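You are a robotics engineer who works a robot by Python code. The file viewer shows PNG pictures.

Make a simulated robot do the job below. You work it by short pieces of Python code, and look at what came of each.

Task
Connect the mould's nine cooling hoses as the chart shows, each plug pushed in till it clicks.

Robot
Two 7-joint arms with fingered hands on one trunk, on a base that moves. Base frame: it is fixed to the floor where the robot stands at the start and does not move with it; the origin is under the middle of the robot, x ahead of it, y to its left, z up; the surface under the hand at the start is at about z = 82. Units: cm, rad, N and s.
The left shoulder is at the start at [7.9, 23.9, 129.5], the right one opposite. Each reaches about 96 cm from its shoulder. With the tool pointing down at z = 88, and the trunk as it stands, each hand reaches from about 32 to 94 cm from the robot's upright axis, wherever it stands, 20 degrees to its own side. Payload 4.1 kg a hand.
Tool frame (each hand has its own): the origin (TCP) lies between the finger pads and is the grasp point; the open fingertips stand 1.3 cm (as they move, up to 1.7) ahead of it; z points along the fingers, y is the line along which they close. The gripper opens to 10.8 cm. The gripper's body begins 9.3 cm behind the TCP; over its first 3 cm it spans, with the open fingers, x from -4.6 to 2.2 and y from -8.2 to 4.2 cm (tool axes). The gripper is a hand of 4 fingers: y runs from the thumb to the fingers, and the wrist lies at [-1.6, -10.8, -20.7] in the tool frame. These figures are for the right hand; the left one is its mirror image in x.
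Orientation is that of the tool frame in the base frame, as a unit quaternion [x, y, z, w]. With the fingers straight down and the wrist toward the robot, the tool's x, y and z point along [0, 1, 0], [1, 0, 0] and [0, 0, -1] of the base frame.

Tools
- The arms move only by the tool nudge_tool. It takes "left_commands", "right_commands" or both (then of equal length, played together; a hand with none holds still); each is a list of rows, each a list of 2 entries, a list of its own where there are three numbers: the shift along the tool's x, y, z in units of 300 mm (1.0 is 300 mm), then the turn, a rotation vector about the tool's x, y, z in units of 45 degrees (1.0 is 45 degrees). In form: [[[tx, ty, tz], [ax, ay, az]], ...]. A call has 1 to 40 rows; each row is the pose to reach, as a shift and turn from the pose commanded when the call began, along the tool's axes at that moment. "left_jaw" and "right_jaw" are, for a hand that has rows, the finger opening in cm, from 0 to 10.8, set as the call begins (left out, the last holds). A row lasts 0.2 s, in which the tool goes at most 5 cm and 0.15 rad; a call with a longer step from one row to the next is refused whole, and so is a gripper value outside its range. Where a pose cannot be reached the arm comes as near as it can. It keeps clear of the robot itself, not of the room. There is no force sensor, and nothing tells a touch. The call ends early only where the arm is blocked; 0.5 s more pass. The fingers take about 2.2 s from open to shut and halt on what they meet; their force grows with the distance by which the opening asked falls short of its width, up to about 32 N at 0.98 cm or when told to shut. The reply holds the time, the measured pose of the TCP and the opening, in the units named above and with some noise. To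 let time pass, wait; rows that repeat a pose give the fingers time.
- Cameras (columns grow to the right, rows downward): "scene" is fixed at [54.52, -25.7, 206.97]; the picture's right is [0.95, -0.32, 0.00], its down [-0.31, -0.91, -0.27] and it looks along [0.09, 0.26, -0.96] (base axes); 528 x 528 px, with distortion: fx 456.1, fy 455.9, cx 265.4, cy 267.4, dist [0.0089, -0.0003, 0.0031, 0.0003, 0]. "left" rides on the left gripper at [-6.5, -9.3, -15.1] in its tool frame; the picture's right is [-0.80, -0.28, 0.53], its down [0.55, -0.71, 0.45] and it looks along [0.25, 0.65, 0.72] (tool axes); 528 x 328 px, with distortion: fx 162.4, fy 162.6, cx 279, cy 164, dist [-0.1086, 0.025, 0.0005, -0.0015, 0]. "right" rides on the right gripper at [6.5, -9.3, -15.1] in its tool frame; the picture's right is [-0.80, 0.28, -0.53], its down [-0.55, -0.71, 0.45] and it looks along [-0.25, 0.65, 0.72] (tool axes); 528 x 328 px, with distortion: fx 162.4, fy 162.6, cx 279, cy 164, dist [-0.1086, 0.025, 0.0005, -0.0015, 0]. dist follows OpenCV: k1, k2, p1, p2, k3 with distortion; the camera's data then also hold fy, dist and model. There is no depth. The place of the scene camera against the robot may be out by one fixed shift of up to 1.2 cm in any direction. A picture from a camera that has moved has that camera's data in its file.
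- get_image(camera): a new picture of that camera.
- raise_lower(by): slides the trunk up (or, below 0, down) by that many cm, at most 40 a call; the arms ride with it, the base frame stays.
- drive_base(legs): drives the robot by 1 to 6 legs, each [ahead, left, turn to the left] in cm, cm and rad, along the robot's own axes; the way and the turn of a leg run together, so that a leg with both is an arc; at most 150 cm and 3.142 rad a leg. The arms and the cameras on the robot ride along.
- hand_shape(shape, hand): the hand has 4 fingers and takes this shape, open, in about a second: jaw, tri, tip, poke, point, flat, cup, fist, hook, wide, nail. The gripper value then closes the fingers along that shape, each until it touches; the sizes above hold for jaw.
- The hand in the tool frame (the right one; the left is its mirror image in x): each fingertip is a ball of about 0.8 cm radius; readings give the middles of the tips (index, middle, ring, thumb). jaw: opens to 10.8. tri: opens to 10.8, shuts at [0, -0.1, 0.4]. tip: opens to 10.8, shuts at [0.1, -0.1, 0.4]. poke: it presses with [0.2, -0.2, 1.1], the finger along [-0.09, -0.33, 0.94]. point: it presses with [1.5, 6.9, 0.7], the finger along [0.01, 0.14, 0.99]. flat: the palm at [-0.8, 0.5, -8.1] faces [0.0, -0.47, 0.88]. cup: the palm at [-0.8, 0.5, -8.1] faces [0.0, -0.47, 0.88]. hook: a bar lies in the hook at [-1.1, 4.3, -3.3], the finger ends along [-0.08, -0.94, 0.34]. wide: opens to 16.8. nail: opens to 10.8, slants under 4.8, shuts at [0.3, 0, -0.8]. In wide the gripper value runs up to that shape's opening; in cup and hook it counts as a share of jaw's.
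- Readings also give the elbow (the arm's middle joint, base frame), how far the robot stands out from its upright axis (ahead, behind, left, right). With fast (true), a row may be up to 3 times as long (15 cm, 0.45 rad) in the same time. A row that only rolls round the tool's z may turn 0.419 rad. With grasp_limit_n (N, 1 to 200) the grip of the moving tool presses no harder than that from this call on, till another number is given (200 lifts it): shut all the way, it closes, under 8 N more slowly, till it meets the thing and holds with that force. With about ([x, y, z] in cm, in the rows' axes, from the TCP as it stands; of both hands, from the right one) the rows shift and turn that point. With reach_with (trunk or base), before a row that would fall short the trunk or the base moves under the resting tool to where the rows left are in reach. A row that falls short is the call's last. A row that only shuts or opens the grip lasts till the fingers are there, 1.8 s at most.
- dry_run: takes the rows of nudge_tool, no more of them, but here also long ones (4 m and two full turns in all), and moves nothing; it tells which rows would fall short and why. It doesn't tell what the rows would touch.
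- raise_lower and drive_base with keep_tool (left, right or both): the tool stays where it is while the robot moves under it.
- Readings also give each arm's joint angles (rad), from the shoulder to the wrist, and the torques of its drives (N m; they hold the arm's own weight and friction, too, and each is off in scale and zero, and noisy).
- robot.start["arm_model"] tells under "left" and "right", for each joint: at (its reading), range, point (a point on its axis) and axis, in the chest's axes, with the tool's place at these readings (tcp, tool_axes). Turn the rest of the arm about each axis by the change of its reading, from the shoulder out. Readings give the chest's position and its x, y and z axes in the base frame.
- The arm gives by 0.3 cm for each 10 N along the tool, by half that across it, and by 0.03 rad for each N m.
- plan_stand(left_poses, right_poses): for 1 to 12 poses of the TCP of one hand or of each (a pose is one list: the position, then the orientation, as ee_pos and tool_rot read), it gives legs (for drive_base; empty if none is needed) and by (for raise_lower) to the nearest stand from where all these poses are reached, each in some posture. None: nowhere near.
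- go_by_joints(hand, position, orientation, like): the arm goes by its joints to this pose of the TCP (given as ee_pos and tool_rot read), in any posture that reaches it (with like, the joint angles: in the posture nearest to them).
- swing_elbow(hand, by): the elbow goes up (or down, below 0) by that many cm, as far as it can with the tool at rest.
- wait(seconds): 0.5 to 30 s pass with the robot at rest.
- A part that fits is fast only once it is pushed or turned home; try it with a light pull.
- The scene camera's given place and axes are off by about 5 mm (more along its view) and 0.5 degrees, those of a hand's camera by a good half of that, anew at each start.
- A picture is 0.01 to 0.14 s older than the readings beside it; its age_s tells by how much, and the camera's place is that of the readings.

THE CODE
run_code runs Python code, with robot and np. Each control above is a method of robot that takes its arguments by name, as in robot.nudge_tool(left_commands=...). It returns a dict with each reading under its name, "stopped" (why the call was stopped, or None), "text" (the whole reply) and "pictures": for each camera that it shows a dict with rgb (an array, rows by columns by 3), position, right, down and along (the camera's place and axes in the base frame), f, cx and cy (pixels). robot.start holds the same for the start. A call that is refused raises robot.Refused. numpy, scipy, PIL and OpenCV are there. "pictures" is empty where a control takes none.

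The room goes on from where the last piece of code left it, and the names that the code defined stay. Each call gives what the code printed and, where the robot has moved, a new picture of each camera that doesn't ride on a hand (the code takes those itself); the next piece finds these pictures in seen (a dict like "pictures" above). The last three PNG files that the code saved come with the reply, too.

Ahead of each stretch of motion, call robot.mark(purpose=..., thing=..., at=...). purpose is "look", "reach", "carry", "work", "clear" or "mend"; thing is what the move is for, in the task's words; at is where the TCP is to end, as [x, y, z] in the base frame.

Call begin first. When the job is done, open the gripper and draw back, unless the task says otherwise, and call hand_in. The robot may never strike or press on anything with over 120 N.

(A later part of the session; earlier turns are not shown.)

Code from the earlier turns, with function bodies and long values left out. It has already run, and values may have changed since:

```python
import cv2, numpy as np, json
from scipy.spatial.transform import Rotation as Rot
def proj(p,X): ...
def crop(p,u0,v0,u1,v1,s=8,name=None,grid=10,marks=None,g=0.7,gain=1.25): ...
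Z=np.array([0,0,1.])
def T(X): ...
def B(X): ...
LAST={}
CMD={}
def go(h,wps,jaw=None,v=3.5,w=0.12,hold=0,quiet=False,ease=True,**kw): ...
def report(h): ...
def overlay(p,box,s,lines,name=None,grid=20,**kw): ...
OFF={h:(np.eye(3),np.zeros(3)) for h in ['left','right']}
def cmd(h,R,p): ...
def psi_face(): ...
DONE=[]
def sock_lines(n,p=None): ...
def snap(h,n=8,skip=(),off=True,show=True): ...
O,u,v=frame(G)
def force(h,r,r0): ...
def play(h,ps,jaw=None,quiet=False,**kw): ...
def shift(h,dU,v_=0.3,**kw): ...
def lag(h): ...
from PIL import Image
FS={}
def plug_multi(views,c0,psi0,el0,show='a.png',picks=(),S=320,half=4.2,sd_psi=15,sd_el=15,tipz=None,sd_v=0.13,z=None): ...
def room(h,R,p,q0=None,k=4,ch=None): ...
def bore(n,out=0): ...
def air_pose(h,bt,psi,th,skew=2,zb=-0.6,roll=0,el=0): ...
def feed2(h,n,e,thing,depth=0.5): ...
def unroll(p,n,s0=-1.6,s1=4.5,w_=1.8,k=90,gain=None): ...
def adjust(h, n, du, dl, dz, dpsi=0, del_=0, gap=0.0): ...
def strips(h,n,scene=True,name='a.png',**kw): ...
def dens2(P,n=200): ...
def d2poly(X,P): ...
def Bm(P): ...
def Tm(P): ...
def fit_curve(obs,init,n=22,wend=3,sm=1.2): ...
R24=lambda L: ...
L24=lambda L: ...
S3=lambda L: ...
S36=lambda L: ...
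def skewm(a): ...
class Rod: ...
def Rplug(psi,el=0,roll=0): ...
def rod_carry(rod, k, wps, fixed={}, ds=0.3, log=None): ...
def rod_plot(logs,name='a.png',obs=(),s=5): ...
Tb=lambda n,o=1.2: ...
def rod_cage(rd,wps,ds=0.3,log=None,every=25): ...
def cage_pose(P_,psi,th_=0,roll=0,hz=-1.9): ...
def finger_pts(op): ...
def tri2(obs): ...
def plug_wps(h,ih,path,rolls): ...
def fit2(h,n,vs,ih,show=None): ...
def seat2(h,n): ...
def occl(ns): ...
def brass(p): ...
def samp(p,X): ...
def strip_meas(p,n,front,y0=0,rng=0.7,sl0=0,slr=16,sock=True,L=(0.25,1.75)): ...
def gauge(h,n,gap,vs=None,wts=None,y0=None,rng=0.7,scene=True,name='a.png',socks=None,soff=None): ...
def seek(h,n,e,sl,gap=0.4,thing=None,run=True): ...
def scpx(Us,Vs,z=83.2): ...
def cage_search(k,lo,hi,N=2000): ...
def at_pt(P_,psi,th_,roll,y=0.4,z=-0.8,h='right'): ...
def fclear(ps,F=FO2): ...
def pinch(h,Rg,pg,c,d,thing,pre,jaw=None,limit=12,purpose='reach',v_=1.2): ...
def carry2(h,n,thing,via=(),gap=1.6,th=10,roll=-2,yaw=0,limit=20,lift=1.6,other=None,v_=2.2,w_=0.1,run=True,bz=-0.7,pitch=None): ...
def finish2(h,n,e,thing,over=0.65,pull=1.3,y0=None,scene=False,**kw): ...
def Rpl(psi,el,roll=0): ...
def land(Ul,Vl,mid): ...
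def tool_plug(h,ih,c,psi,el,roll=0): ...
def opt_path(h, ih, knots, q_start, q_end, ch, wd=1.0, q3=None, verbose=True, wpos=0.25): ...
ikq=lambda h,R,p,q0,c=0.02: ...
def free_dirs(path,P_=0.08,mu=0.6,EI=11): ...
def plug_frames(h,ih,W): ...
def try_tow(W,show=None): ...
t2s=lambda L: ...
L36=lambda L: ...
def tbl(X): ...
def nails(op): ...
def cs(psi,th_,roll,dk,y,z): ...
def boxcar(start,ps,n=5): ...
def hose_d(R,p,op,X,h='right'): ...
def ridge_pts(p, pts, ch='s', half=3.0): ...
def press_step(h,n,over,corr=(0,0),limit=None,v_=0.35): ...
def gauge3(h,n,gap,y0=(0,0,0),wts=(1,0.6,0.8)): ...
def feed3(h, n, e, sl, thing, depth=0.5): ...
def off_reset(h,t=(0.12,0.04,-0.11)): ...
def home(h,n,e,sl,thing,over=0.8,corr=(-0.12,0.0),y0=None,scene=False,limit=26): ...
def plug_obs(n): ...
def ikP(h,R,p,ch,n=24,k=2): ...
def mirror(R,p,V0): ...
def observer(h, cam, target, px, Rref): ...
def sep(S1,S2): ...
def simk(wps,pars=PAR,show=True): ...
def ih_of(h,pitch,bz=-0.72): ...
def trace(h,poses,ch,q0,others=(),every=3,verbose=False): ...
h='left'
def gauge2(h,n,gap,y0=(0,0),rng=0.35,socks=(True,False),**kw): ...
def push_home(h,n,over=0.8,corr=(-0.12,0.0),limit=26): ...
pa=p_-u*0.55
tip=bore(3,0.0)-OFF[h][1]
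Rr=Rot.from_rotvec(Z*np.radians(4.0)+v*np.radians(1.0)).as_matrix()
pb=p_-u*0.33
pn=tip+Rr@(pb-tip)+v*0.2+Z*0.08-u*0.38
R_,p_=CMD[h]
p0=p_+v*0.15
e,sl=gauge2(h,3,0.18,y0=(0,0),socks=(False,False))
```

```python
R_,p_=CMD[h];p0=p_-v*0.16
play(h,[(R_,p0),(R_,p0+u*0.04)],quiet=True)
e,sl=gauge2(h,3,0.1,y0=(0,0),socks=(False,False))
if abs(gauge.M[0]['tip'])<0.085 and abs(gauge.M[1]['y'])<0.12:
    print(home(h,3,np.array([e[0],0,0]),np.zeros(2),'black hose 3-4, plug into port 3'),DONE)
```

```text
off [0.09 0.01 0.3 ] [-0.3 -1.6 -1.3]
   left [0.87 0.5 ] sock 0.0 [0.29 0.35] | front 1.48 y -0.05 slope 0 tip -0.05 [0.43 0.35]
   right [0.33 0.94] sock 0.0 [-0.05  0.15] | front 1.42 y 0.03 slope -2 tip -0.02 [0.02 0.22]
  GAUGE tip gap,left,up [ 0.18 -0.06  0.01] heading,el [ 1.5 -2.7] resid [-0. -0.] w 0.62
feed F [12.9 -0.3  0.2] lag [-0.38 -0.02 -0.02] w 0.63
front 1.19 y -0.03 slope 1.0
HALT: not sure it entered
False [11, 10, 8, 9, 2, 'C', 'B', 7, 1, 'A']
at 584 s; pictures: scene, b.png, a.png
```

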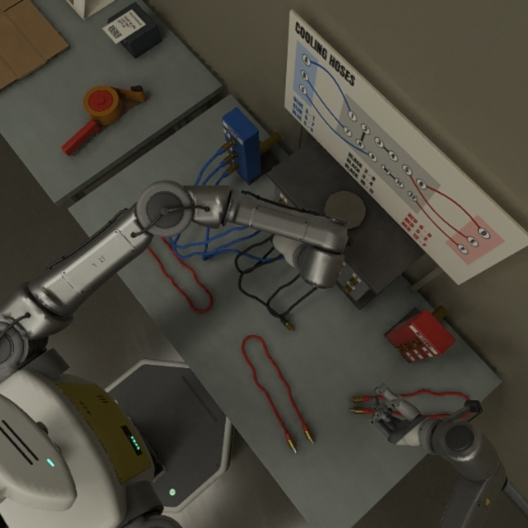

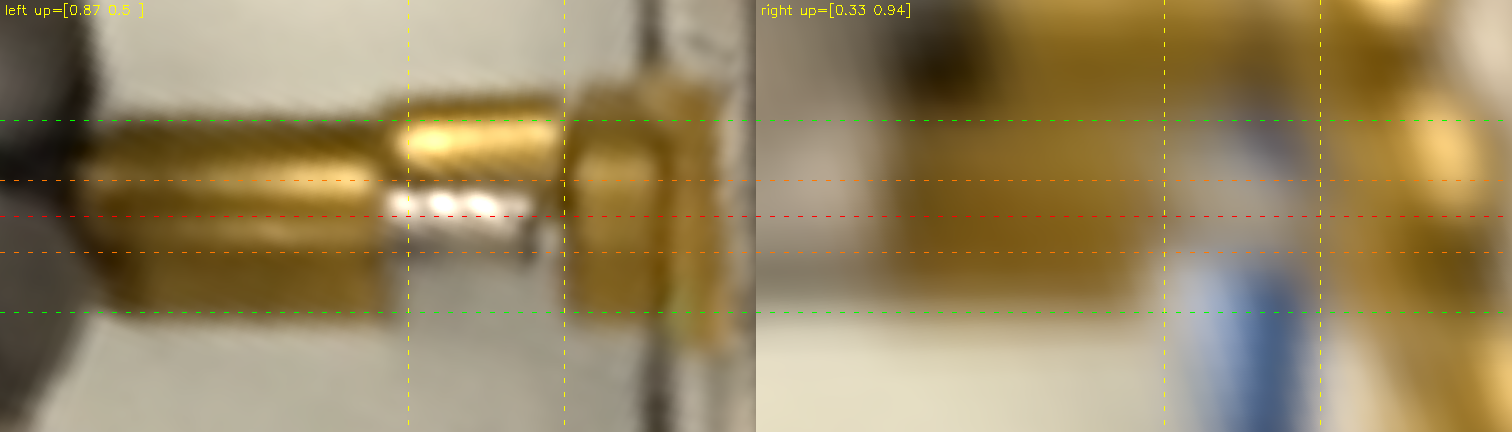

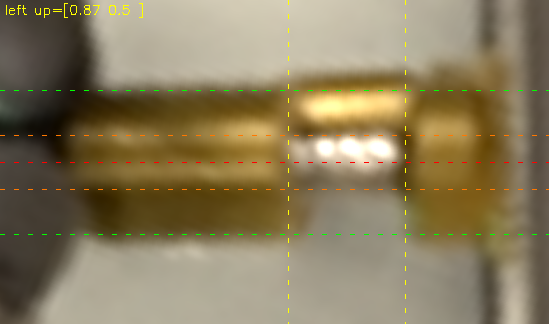

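```python
vr=snap('right',24,off=False,show=True)
ims=[unroll(vr,n,s1=4.0,k=70) for n in (6,5,4,3,2,1)]
ims2=[unroll(vr,n,s1=4.0,k=70) for n in (12,11,10,9,8,7)]
Image.fromarray(np.vstack([np.hstack(ims[:3]),np.hstack(ims[3:]),np.hstack(ims2[:3]),np.hstack(ims2[3:])])).save('a.png')
L=[]
for n in (6,5,4,3,2,1): L+=sock_lines(n)
L=[(proj(vr,a) if np.asarray(a).shape[1]==3 else a,c) for a,c in L]
overlay(vr,(108,220,168,292),15,L,name='b.png',gain=1.8)
crop(vr,108,220,168,292,s=15,name='c.png',gain=1.8)
```

```text
right edges 20 13 mad 0.1 corr [-0.17  0.21  0.17] [-2.7 -1.2 -0.5] bias [ 0.47 -0.18]
at 584 s; pictures: a.png, b.png, c.png
```

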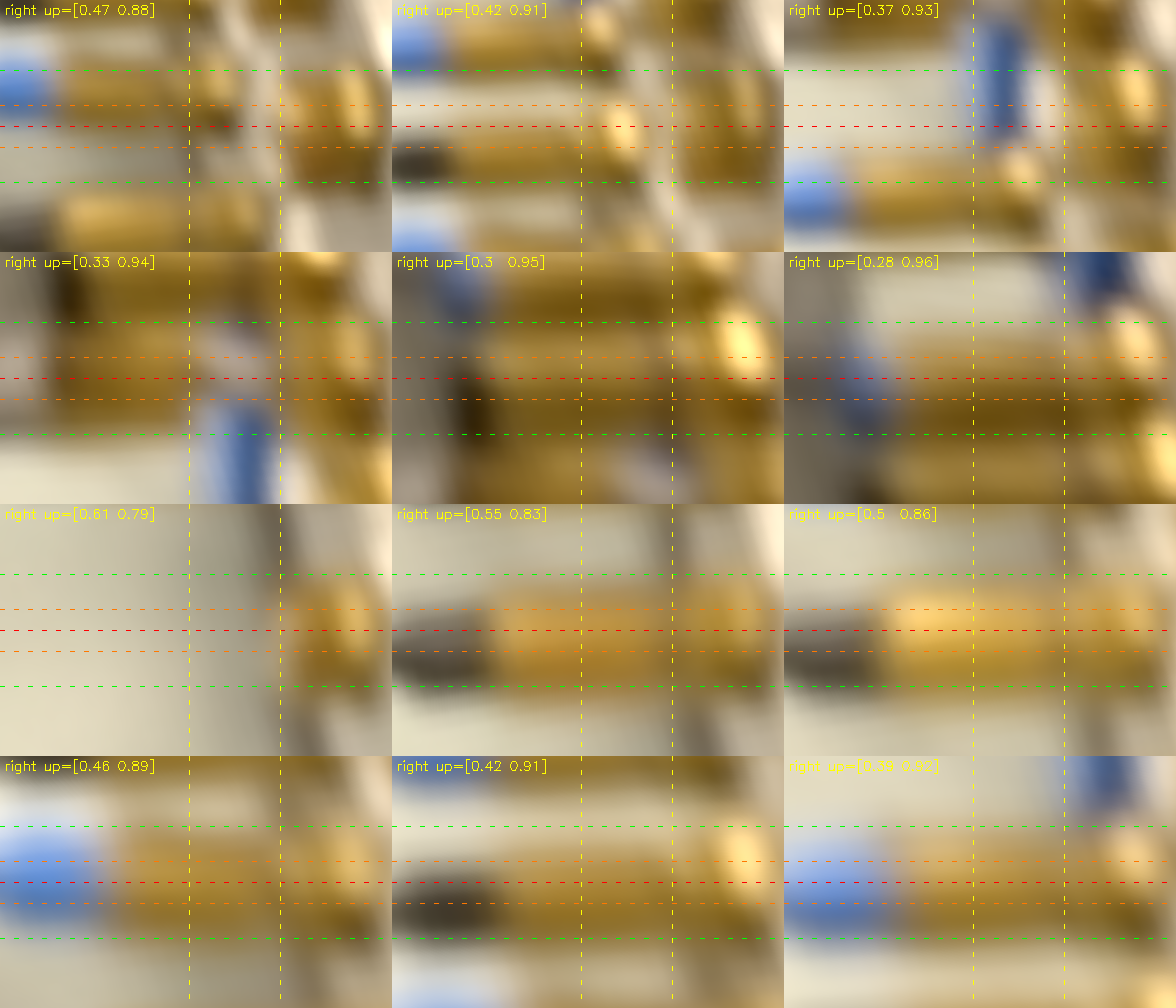

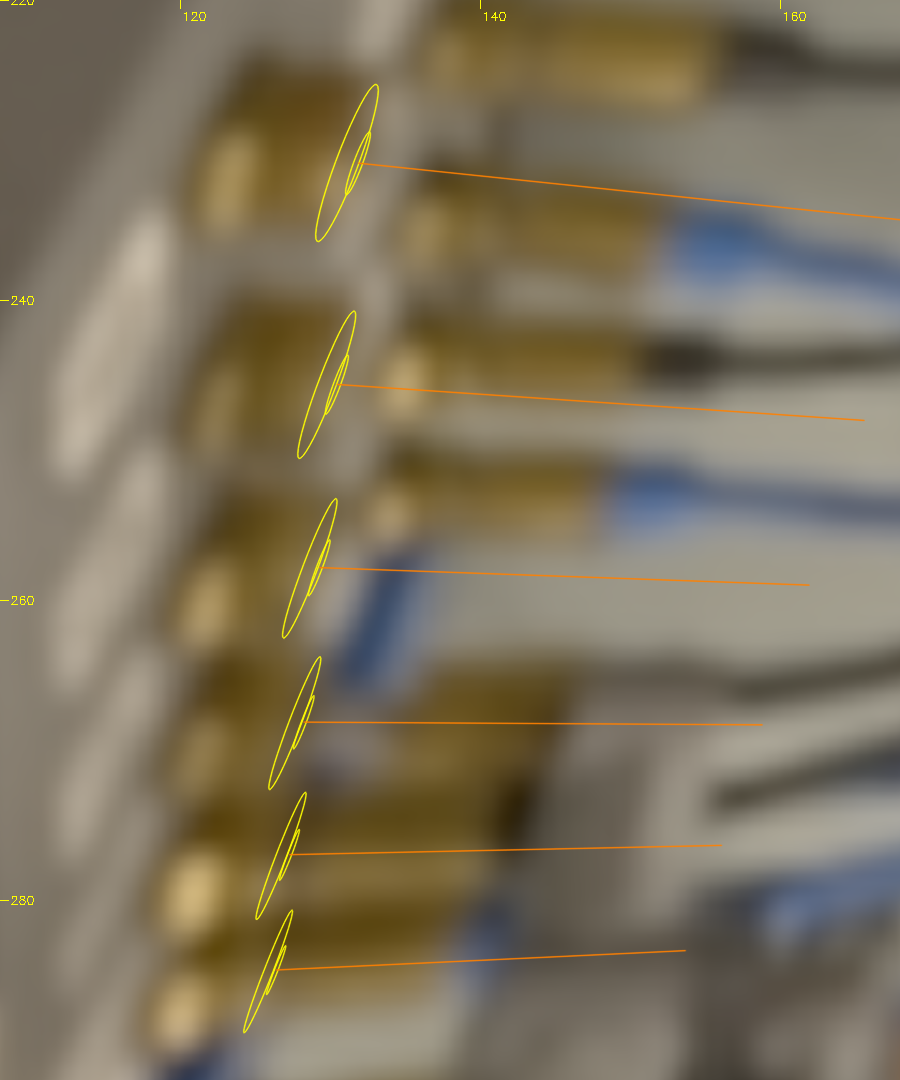

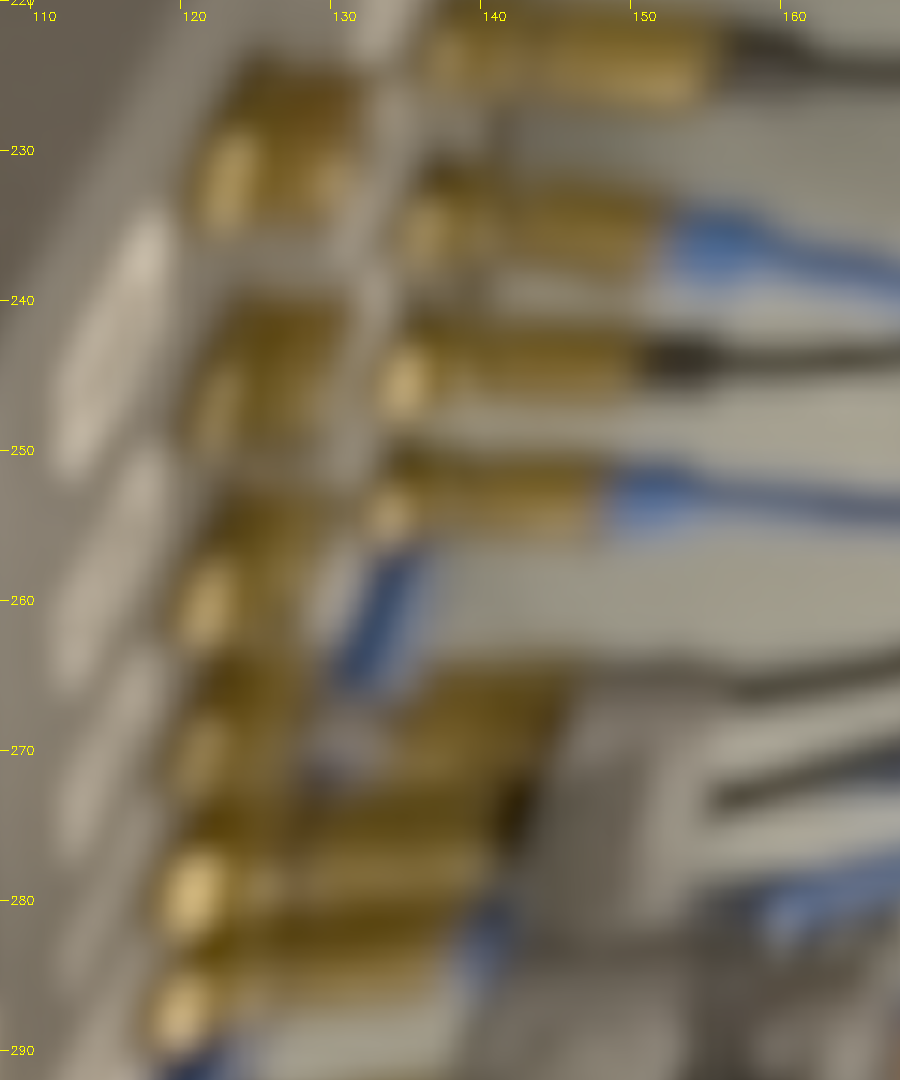

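```python
R_=FS['R'];m=FS['mouth']-Z*0.25+v*0.15
play(h,[(R_,FS['mouth']+u*0.05),(R_,m-u*0.35),(R_,m-u*0.3),(R_,m-u*0.12)],quiet=True)
e,sl=gauge2(h,3,0.12,y0=(0,-0.18),socks=(False,False),soff={1:-0.18})
if abs(gauge.M[0]['tip'])<0.085 and abs(gauge.M[1]['y']+0.18)<0.1:
    print(home(h,3,np.array([e[0],0,0]),np.zeros(2),'black hose 3-4, plug into port 3'),DONE)
```

```text
off [0.22 0.06 0.21] [ 0.8 -1.6 -2.3]
   left [0.87 0.5 ] sock 0.0 [0.32 0.35] | front 1.28 y -0.01 slope 1 tip 0.01 [0.41 0.29]
   right [0.33 0.94] sock -0.18 [-0.05  0.16] | front 1.4 y -0.05 slope 2 tip -0.0 [-0.01  0.18]
  GAUGE tip gap,left,up [-0.02  0.02 -0.01] heading,el [-0.1  2.2] resid [0. 0.] w 0.63
feed F [ 3.2  0.7 -0.2] lag [-0.17  0.03  0.16] w 0.62
front 0.97 y -0.05 slope 2.0
over 0.8 F [38.1 -2.1 -7.3] lag [-1.35 -0.01  0.45] turn [ 0.2  0.4 -0.2] w 0.04 [-0.36, 0.5, -0.86] [-0.23, -0.79, -1.01]
short of seat 0.55
HALT after press
False [11, 10, 8, 9, 2, 'C', 'B', 7, 1, 'A']
at 589 s; pictures: scene, b.png, a.png
```

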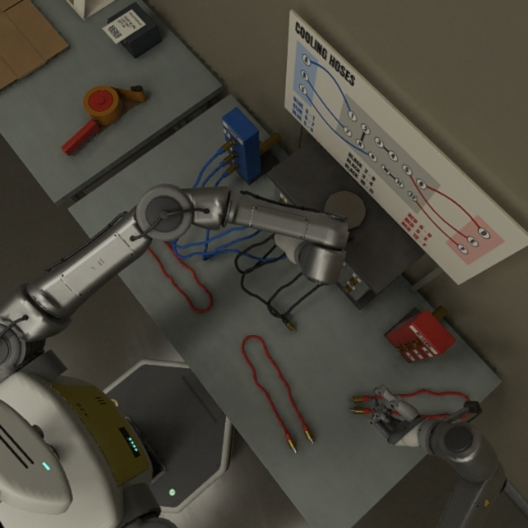

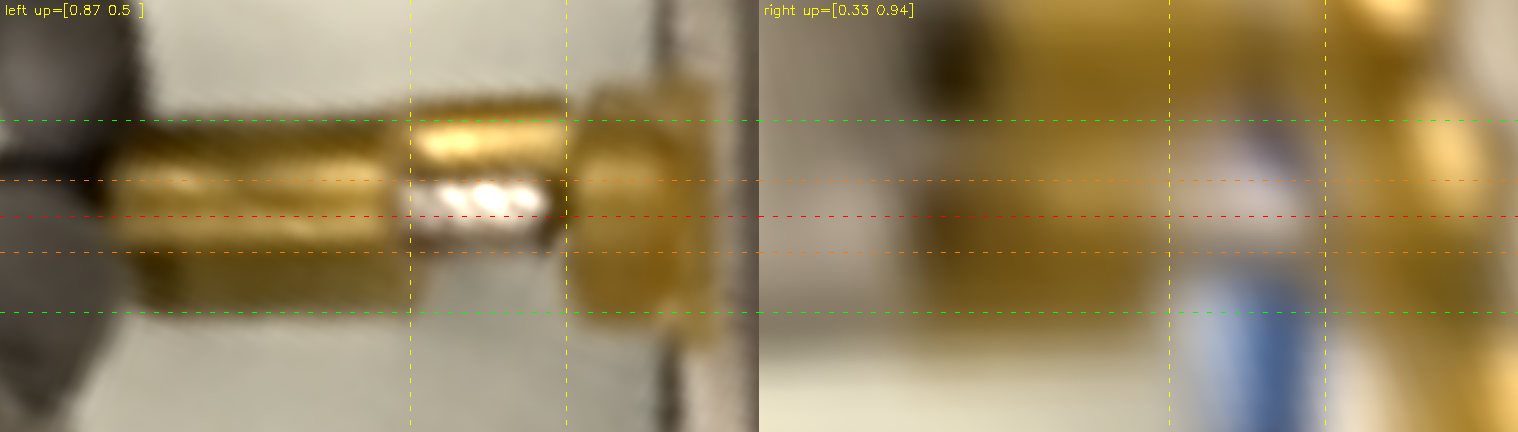

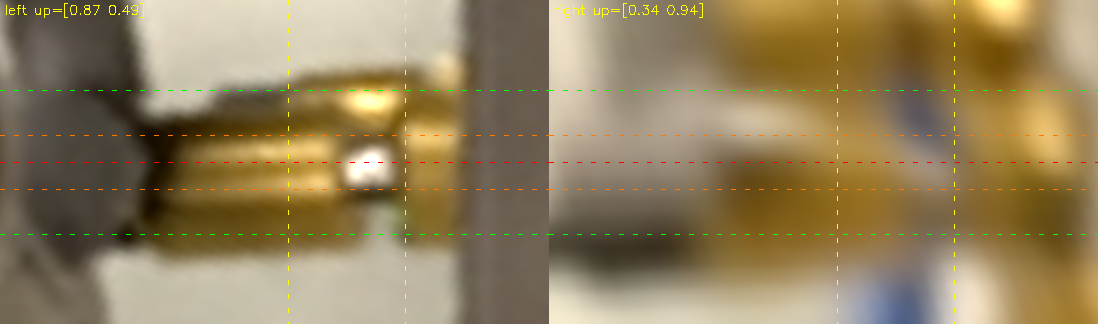

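```python
R_,p_=CMD[h];robot.mark(purpose='mend',thing='black hose 3-4, fingers slipped on the plug in port 3',at=(p_-u*1.7).round(1).tolist())
play(h,[(R_,p_-u*0.7+Z*0.2),(R_,p_-u*1.4+Z*0.4),(R_,p_-u*1.75+Z*0.5)],quiet=True)
r=play(h,[CMD[h]],jaw=2.3);print(force(h,r,FS['r0']))
e,sl=gauge2(h,3,-0.7,y0=(-0.1,-0.3),socks=(False,False),soff={1:-0.18})
vl,vr=gauge.vs
crop(vl,250,150,350,230,s=10,name='c.png',gain=1.8)
```

```text
left t 591.0 T [ 70.95 -19.83  97.03] err [0.09 0.02 0.15] [ 0.03 -0.04  0.04] [ 1. -2. -0.] w 2.24 tips [-0.16, 2.03, -0.73] [-0.05, -1.92, -0.94] 
  q [1.77, 0.44, -1.77, 1.08, -1.6, 1.76, -0.52] tau [26.17, 9.81, 6.54, -3.27, 0.29, 0.49, 0.11] chest z 118.47
[ 0.2 -0.1 -0.8]
  off [0.14 0.08 0.27] [-0.2 -2.1 -2. ]
   left [0.88 0.48] sock 0.0 [0.2  0.35] | front 0.54 y -0.11 slope 1 tip -0.09 [0.32 0.36]
   right [0.33 0.94] sock -0.18 [-0.06  0.18] | front 0.56 y -0.07 slope 3 tip -0.0 [0.03 0.23]
  GAUGE tip gap,left,up [-0.76 -0.12  0.04] heading,el [-0.7  3.4] resid [0. 0.] w 2.24
at 591 s; pictures: scene, a.png, b.png, c.png
```

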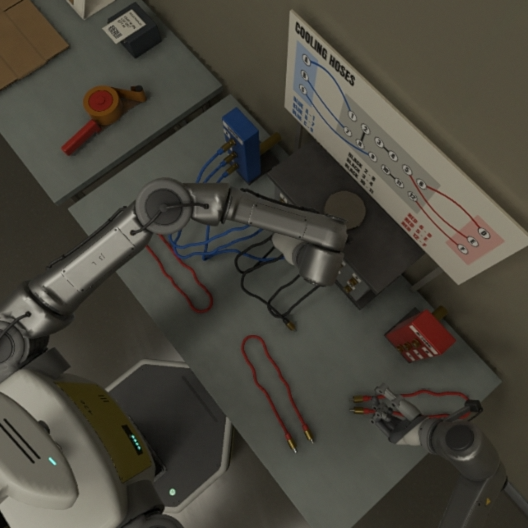

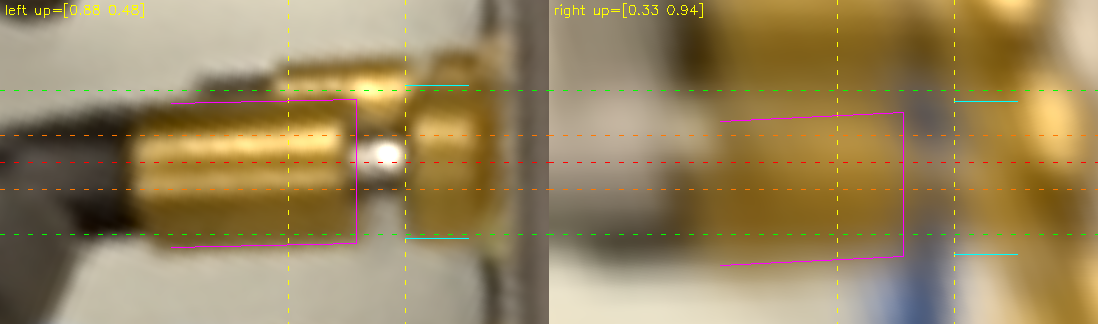

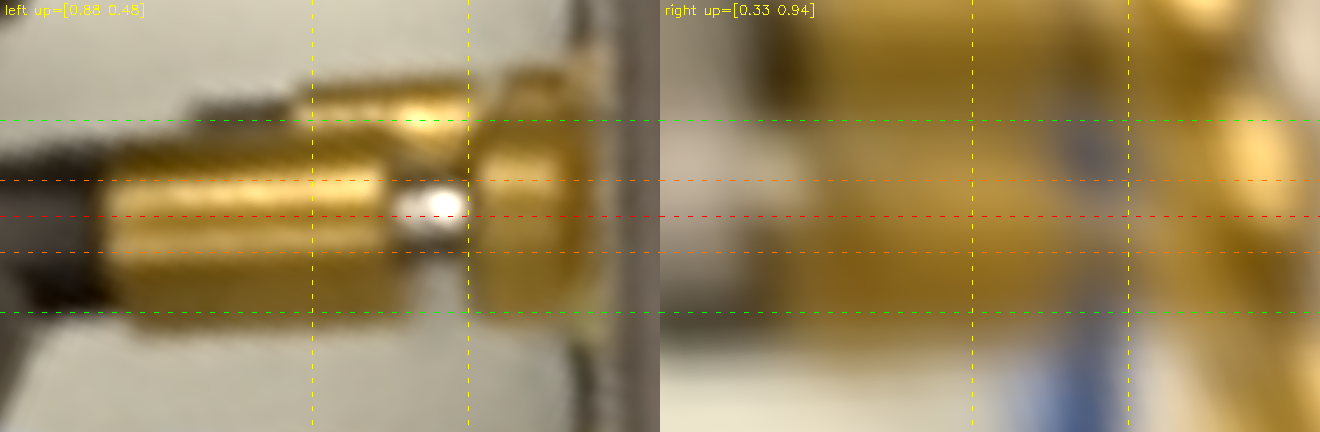

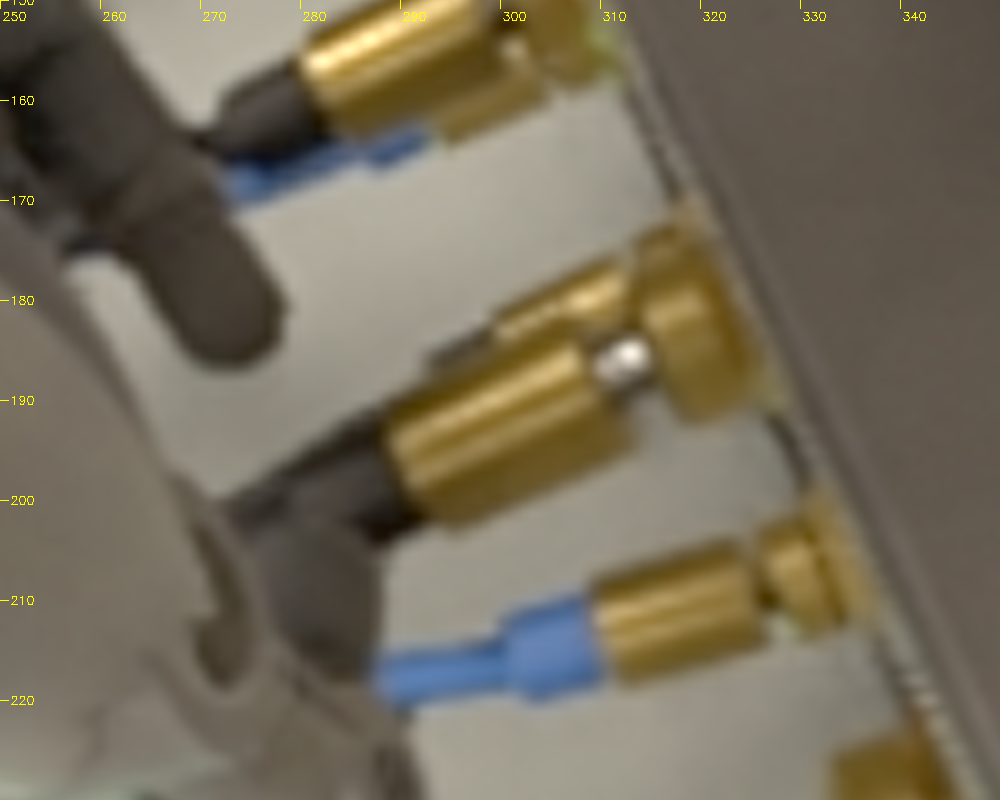

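```python
bt=bore(3,3.7)-Z*0.2-v*0.03
Rg,pg=air_pose('left',bt,psi_face(),13,skew=0,zb=-0.95);print(T(pg),room(h,Rg,pg))
r=go(h,[cmd(h,Rg,pg-u*0.15+Z*0.3),cmd(h,Rg,pg)],v=0.7,ease=False,quiet=True);r0=dict(LAST);l0=lag(h)
a=snap(h,8,show=False,off=False);print('true-aim',T(a['tool'][1]-pg).round(2))
r=play(h,[CMD[h]],jaw=0,grasp_limit_n=28,quiet=True);print('shut',r['left_gripper_width'],r['left_fingertips'][0],r['left_fingertips'][3],force(h,r,r0),(lag(h)-l0).round(2))
e,sl=gauge2(h,3,-0.7,y0=(-0.1,-0.3),socks=(False,False),soff={1:-0.18})
Image.fromarray(np.hstack([crop(p,250,160,330,230,s=8,gain=1.9) for p in (a,gauge.vs[0])])).save('c.png')
```

```text
[ 71.6756683  -19.89315094  96.214279  ] (0.35, [(1.1, ('mid', 'h_k2')), (1.4, ('dip', 'p2')), (1.6, ('pip', 'p2')), (1.8, ('ring', 'h_k2'))])
true-aim [0.07 0.09 0.06]
shut 0.73 [-0.37, 0.98, -0.81] [-0.15, -1.16, -0.88] [ 1.3  1.7 -0.7] [-0.09 -0.01  0.02]
  off [0.12 0.1  0.36] [-4.8  0.9 -0.2]
   left [0.86 0.51] sock 0.0 [0.25 0.35] | front 0.58 y -0.03 slope 4 tip 0.06 [0.4  0.37]
   right [0.33 0.94] sock -0.18 [-0.07  0.18] | front 0.58 y -0.09 slope 2 tip -0.04 [0.03 0.22]
  GAUGE tip gap,left,up [-0.72  0.12 -0.09] heading,el [4.3 0.6] resid [0. 0.] w 0.73
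at 593 s; pictures: scene, a.png, b.png, c.png
```

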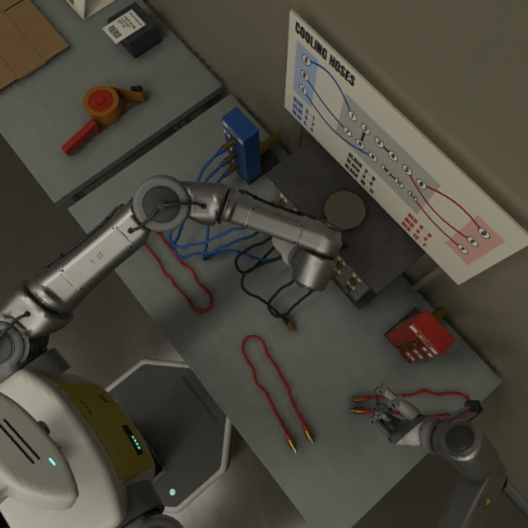

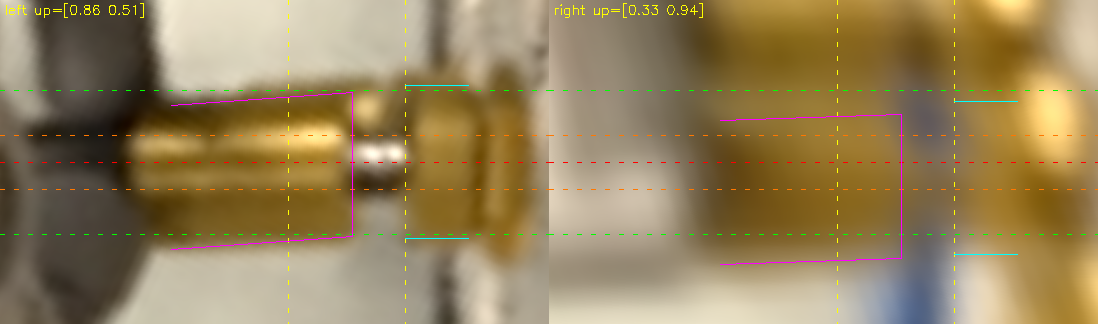

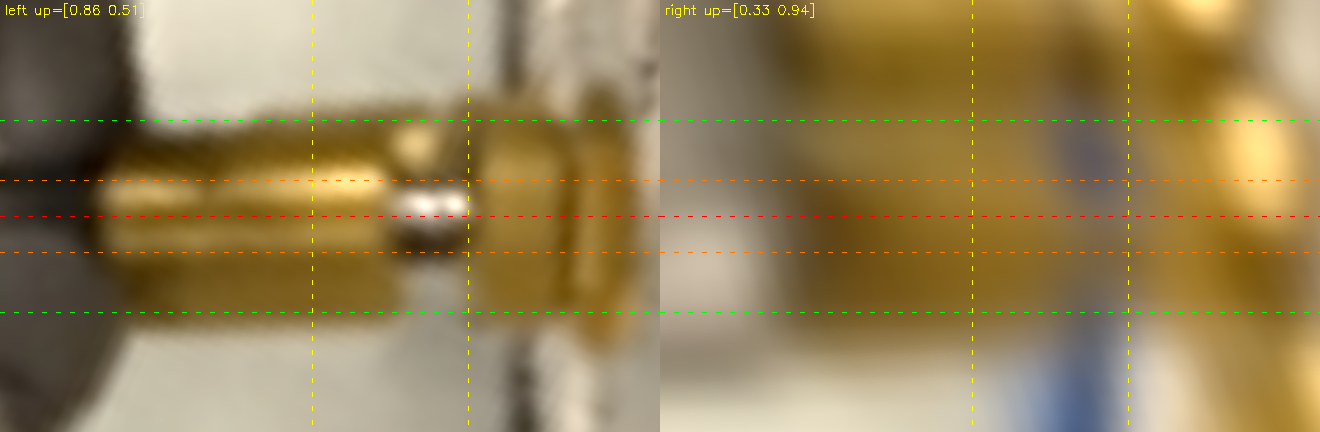

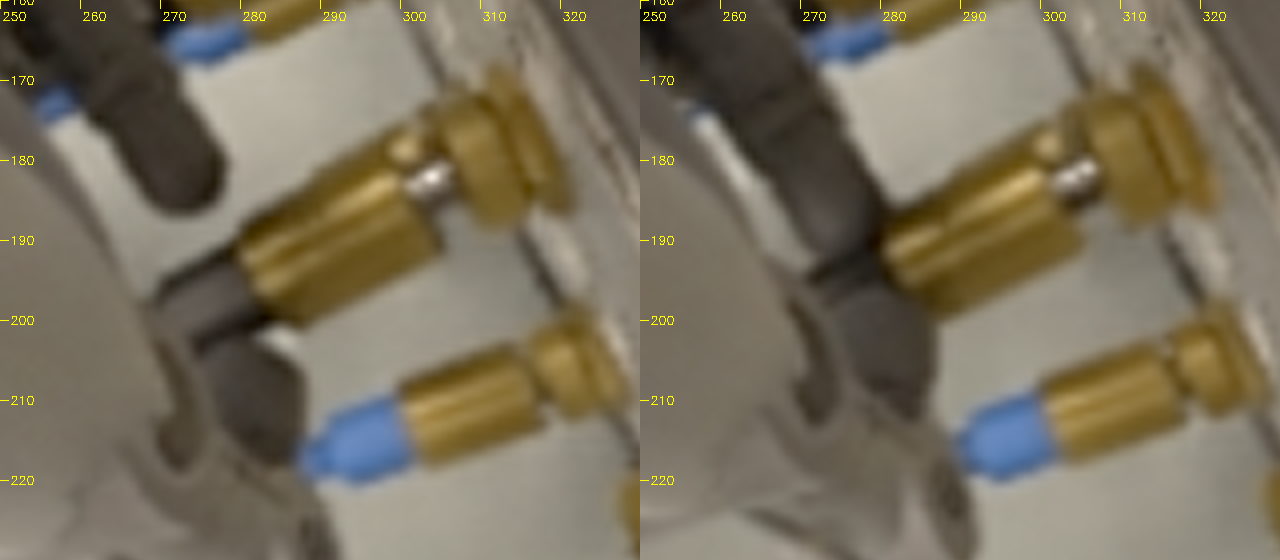

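```python
R_,p_=CMD[h];FS.update(r0=r0,l0=l0,R=R_,mouth=p_-u*0.7+v*0.06+Z*0.08)
robot.mark(purpose='work',thing='black hose 3-4, plug into port 3',at=(FS['mouth']+u*1.3).round(1).tolist())
print(push_home(h,3,over=0.85,corr=(-0.06,-0.03),limit=30),DONE)
```

```text
over 0.85 F [35.8  0.9  0.8] lag [-1.16 -0.23  0.04] turn [ 0.1  0.5 -0.1] w 0.69 [-0.37, 0.98, -0.81] [-0.17, -1.32, -0.86]
short of seat 0.31
HALT after press
False [11, 10, 8, 9, 2, 'C', 'B', 7, 1, 'A']
at 595 s; pictures: scene, a.png
```

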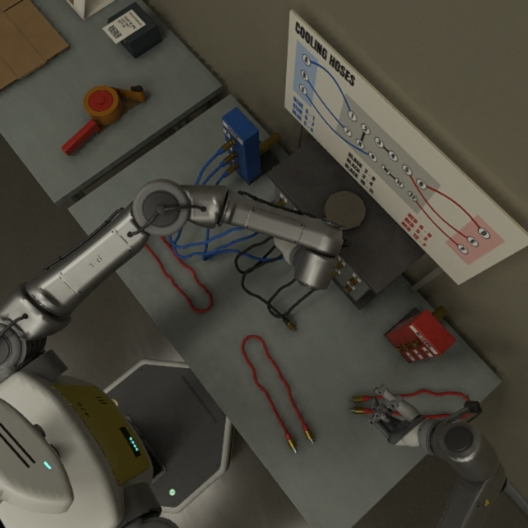

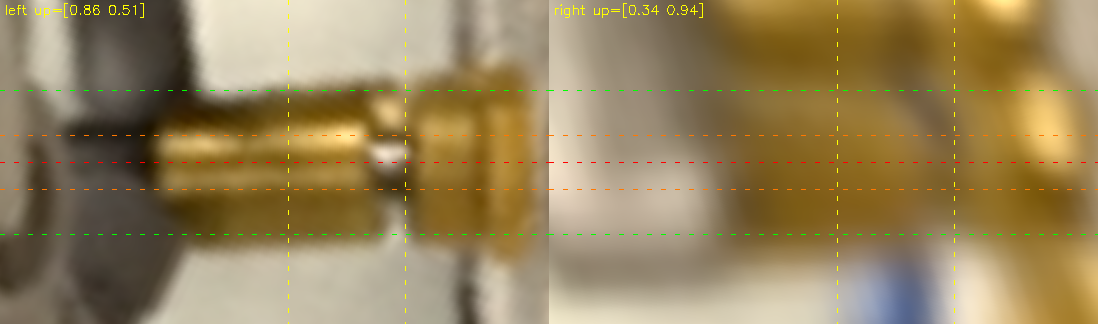

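```python
print(push_home(h,3,over=1.25,corr=(-0.22,0.0),limit=30),DONE)
```

```text
over 1.25 F [40.3  2.3 -2.3] lag [-1.32 -0.35  0.05] turn [ 0.1  0.5 -0.2] w 0.72 [-0.37, 0.98, -0.81] [-0.17, -1.32, -0.86]
short of seat 0.07
pull F [-11.5   6.4  -2.7] lag [ 0.42 -0.3   0.04] gave 0.13 w 0.68
LATCHED
[-0.33, 0.83, -0.79] [-0.17, -1.32, -0.86]
True [11, 10, 8, 9, 2, 'C', 'B', 7, 1, 'A', 3]
at 597 s; pictures: scene, a.png
```

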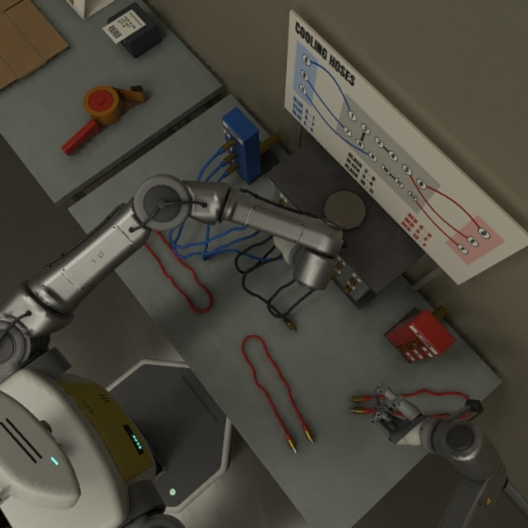

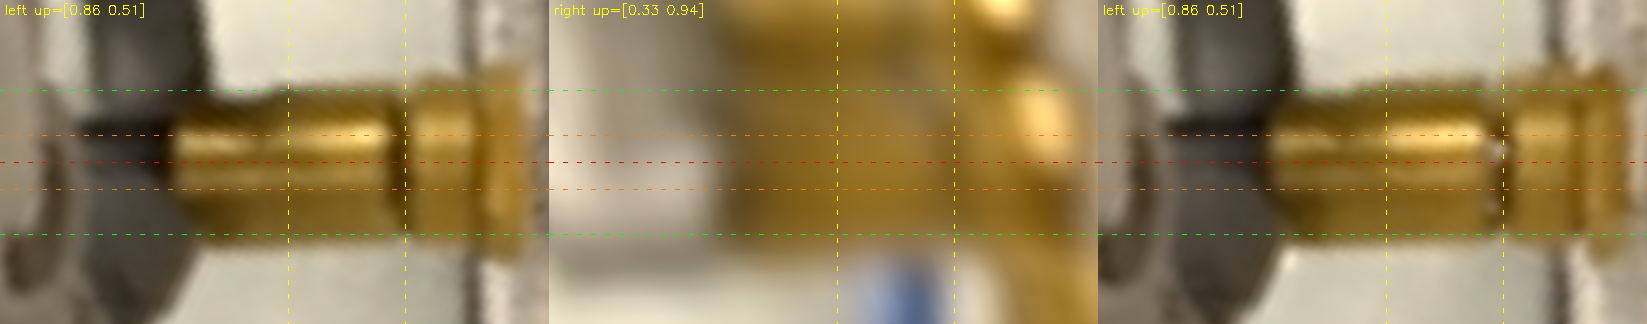

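```python
vl=snap('left',24,off=False,show=False)
ims=[unroll(vl,n,s1=3.6,k=100) for n in (1,2,3,9,10,11)]
Image.fromarray(np.vstack([np.hstack(ims[:3]),np.hstack(ims[3:])])).save('a.png')
crop(vl,230,90,400,328,s=5,name='b.png',gain=1.8,grid=20)
```

```text
at 597 s; pictures: a.png, b.png
```

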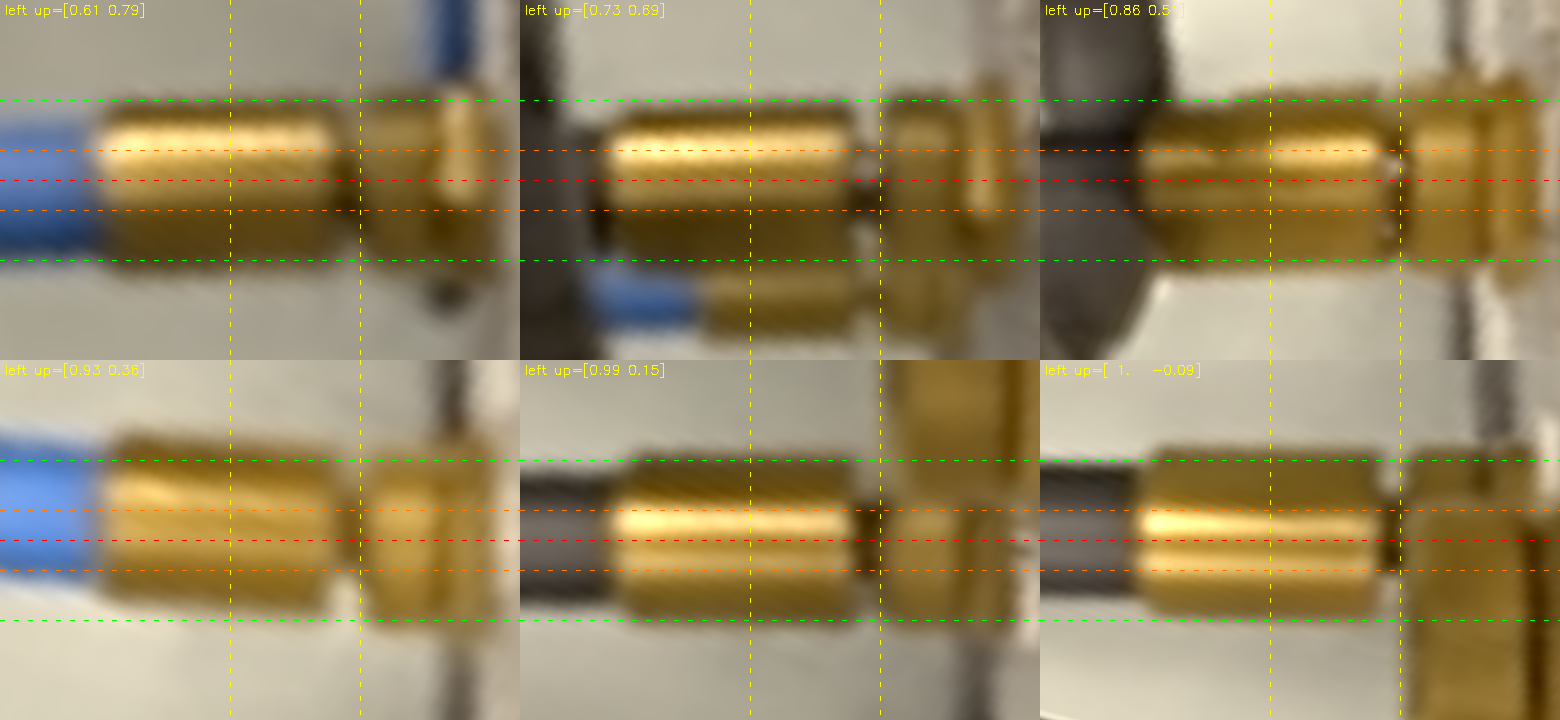

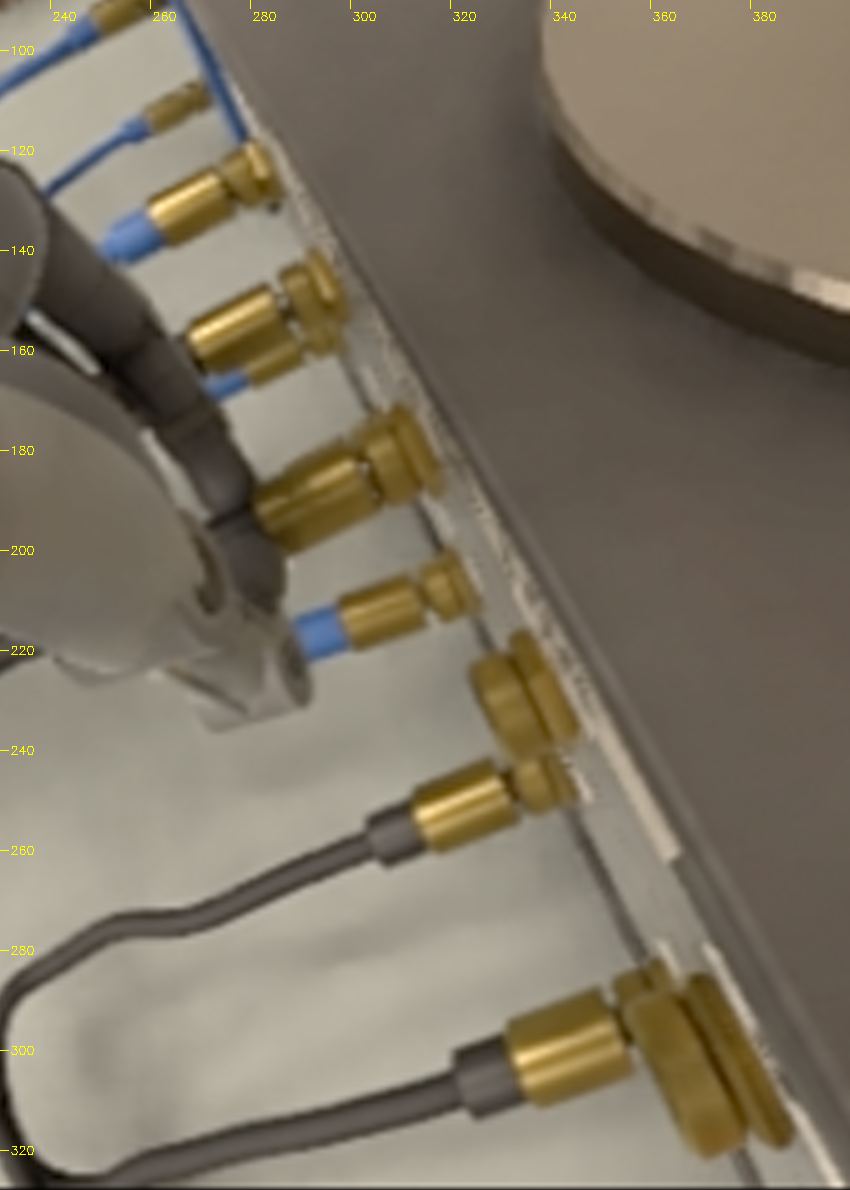

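```python
def rear_front(p,n):
    # s of the body's rear edge, front edge and the socket's front, from colour along the axis
    w=np.cross(u,bore(n)-p['position']);w/=np.linalg.norm(w);ss=np.arange(3.6,-1.2,-0.01);ws=np.arange(-0.1,0.5,0.05)
    uv=proj(p,(bore(n)-u*ss[None,:,None]+w*ws[:,None,None]).reshape(-1,3)).reshape(len(ws),len(ss),2).astype(np.float32)
    a=cv2.remap(np.asarray(p['rgb'],np.float32),uv[...,0],uv[...,1],cv2.INTER_CUBIC).mean(0);y=a[:,0]-a[:,2];g=np.gradient(cv2.GaussianBlur(y[None],(0,0),4)[0])
    f=lambda lo,hi,sg:ss[np.argmax(np.where((ss>lo)&(ss<hi),g*sg,-9))]
    return np.round([f(2.1,3.3,1),f(0.0,0.8,-1),f(-0.35,0.1,1)],2)
print('press40',rear_front(FS['seat'],3),'pull11',rear_front(vl,3),{n:rear_front(vl,n).tolist() for n in (1,2,9,10)})
a2,F,lg=press_step(h,3,1.7,corr=(0.05,0.0),v_=0.45);a2=snap(h,16,off=False,show=False);print(rear_front(a2,3))
r=shift(h,-2.5,0.5,quiet=True);print('pull F',force(h,r,FS['r0']),(lag(h)-FS['l0']).round(2),r['left_gripper_width']);a3=snap(h,16,off=False,show=False);print(rear_front(a3,3))
Image.fromarray(np.hstack([unroll(p,3,s1=3.6,k=100) for p in (vl,a2,a3)])).save('a.png')
```

```text
press40 [ 2.58  0.21 -0.05] pull11 [ 2.59  0.24 -0.12] {1: [2.62, 0.36, -0.11], 2: [2.69, 0.36, -0.1], 9: [2.63, 0.32, -0.12], 10: [2.67, 0.32, -0.1]}
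over 1.7 F [53.  -1.8 -1.9] lag [-1.72 -0.22  0.07] turn [ 0.1  0.8 -0.2] w 0.71 [-0.28, 0.91, -0.79] [-0.17, -1.32, -0.86]
[ 2.53  0.2  -0.1 ]
pull F [-17.    4.3  -4.6] [ 0.55 -0.09  0.05] 0.7
[ 2.58  0.17 -0.08]
at 601 s; pictures: scene, a.png
```

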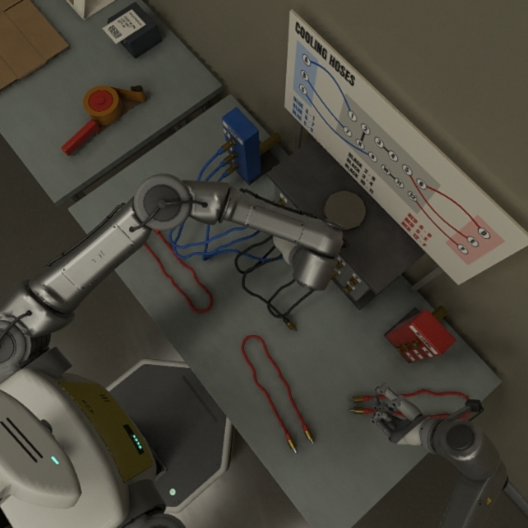

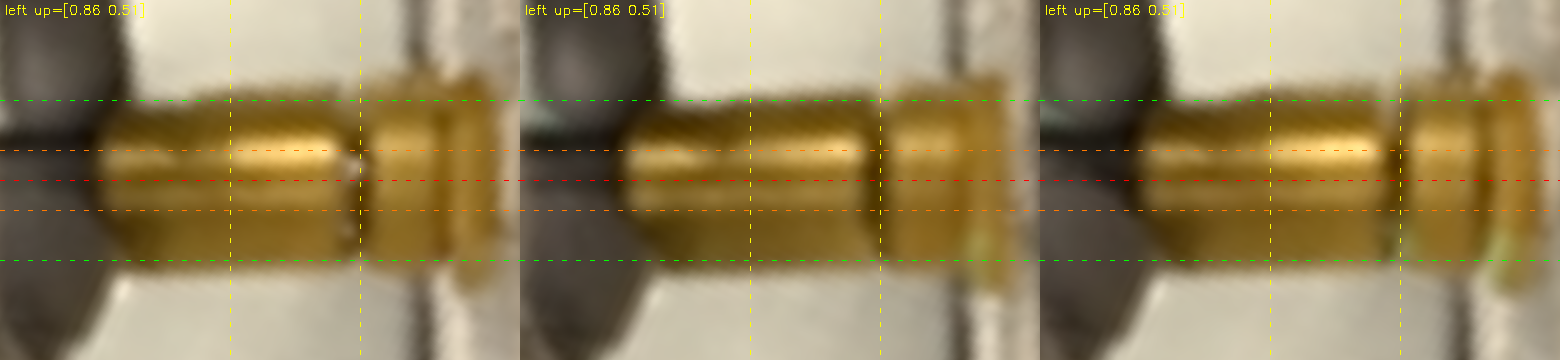

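```python
vr=snap('right',12,off=False,show=False);sc=snap('scene',12)
crop(sc,225,245,330,345,s=9,name='b.png',gain=1.8);crop(vr,170,160,260,280,s=8,name='c.png',gain=1.8)
c0=tri2([(sc,(290.5,325.5)),(vr,(216,200))]);print(c0)
kF=plug_multi([vr,sc],B(c0[0]),-95,-18,show='a.png',tipz=82.92,S=400)
```

```text
(array([ 59.6, -33.6,  84. ]), [[1.3, -2.7], [3.0, -0.6]])
plug [ 5.879e+01 -3.362e+01  8.408e+01 -8.076e+01 -2.745e+01 -2.000e-02] [22, 22] boot [ 58.51 -31.91  84.98] tip z 82.93 offs [-0.03 -0.    0.01 -0.03]
at 601 s; pictures: b.png, c.png, a.png
```

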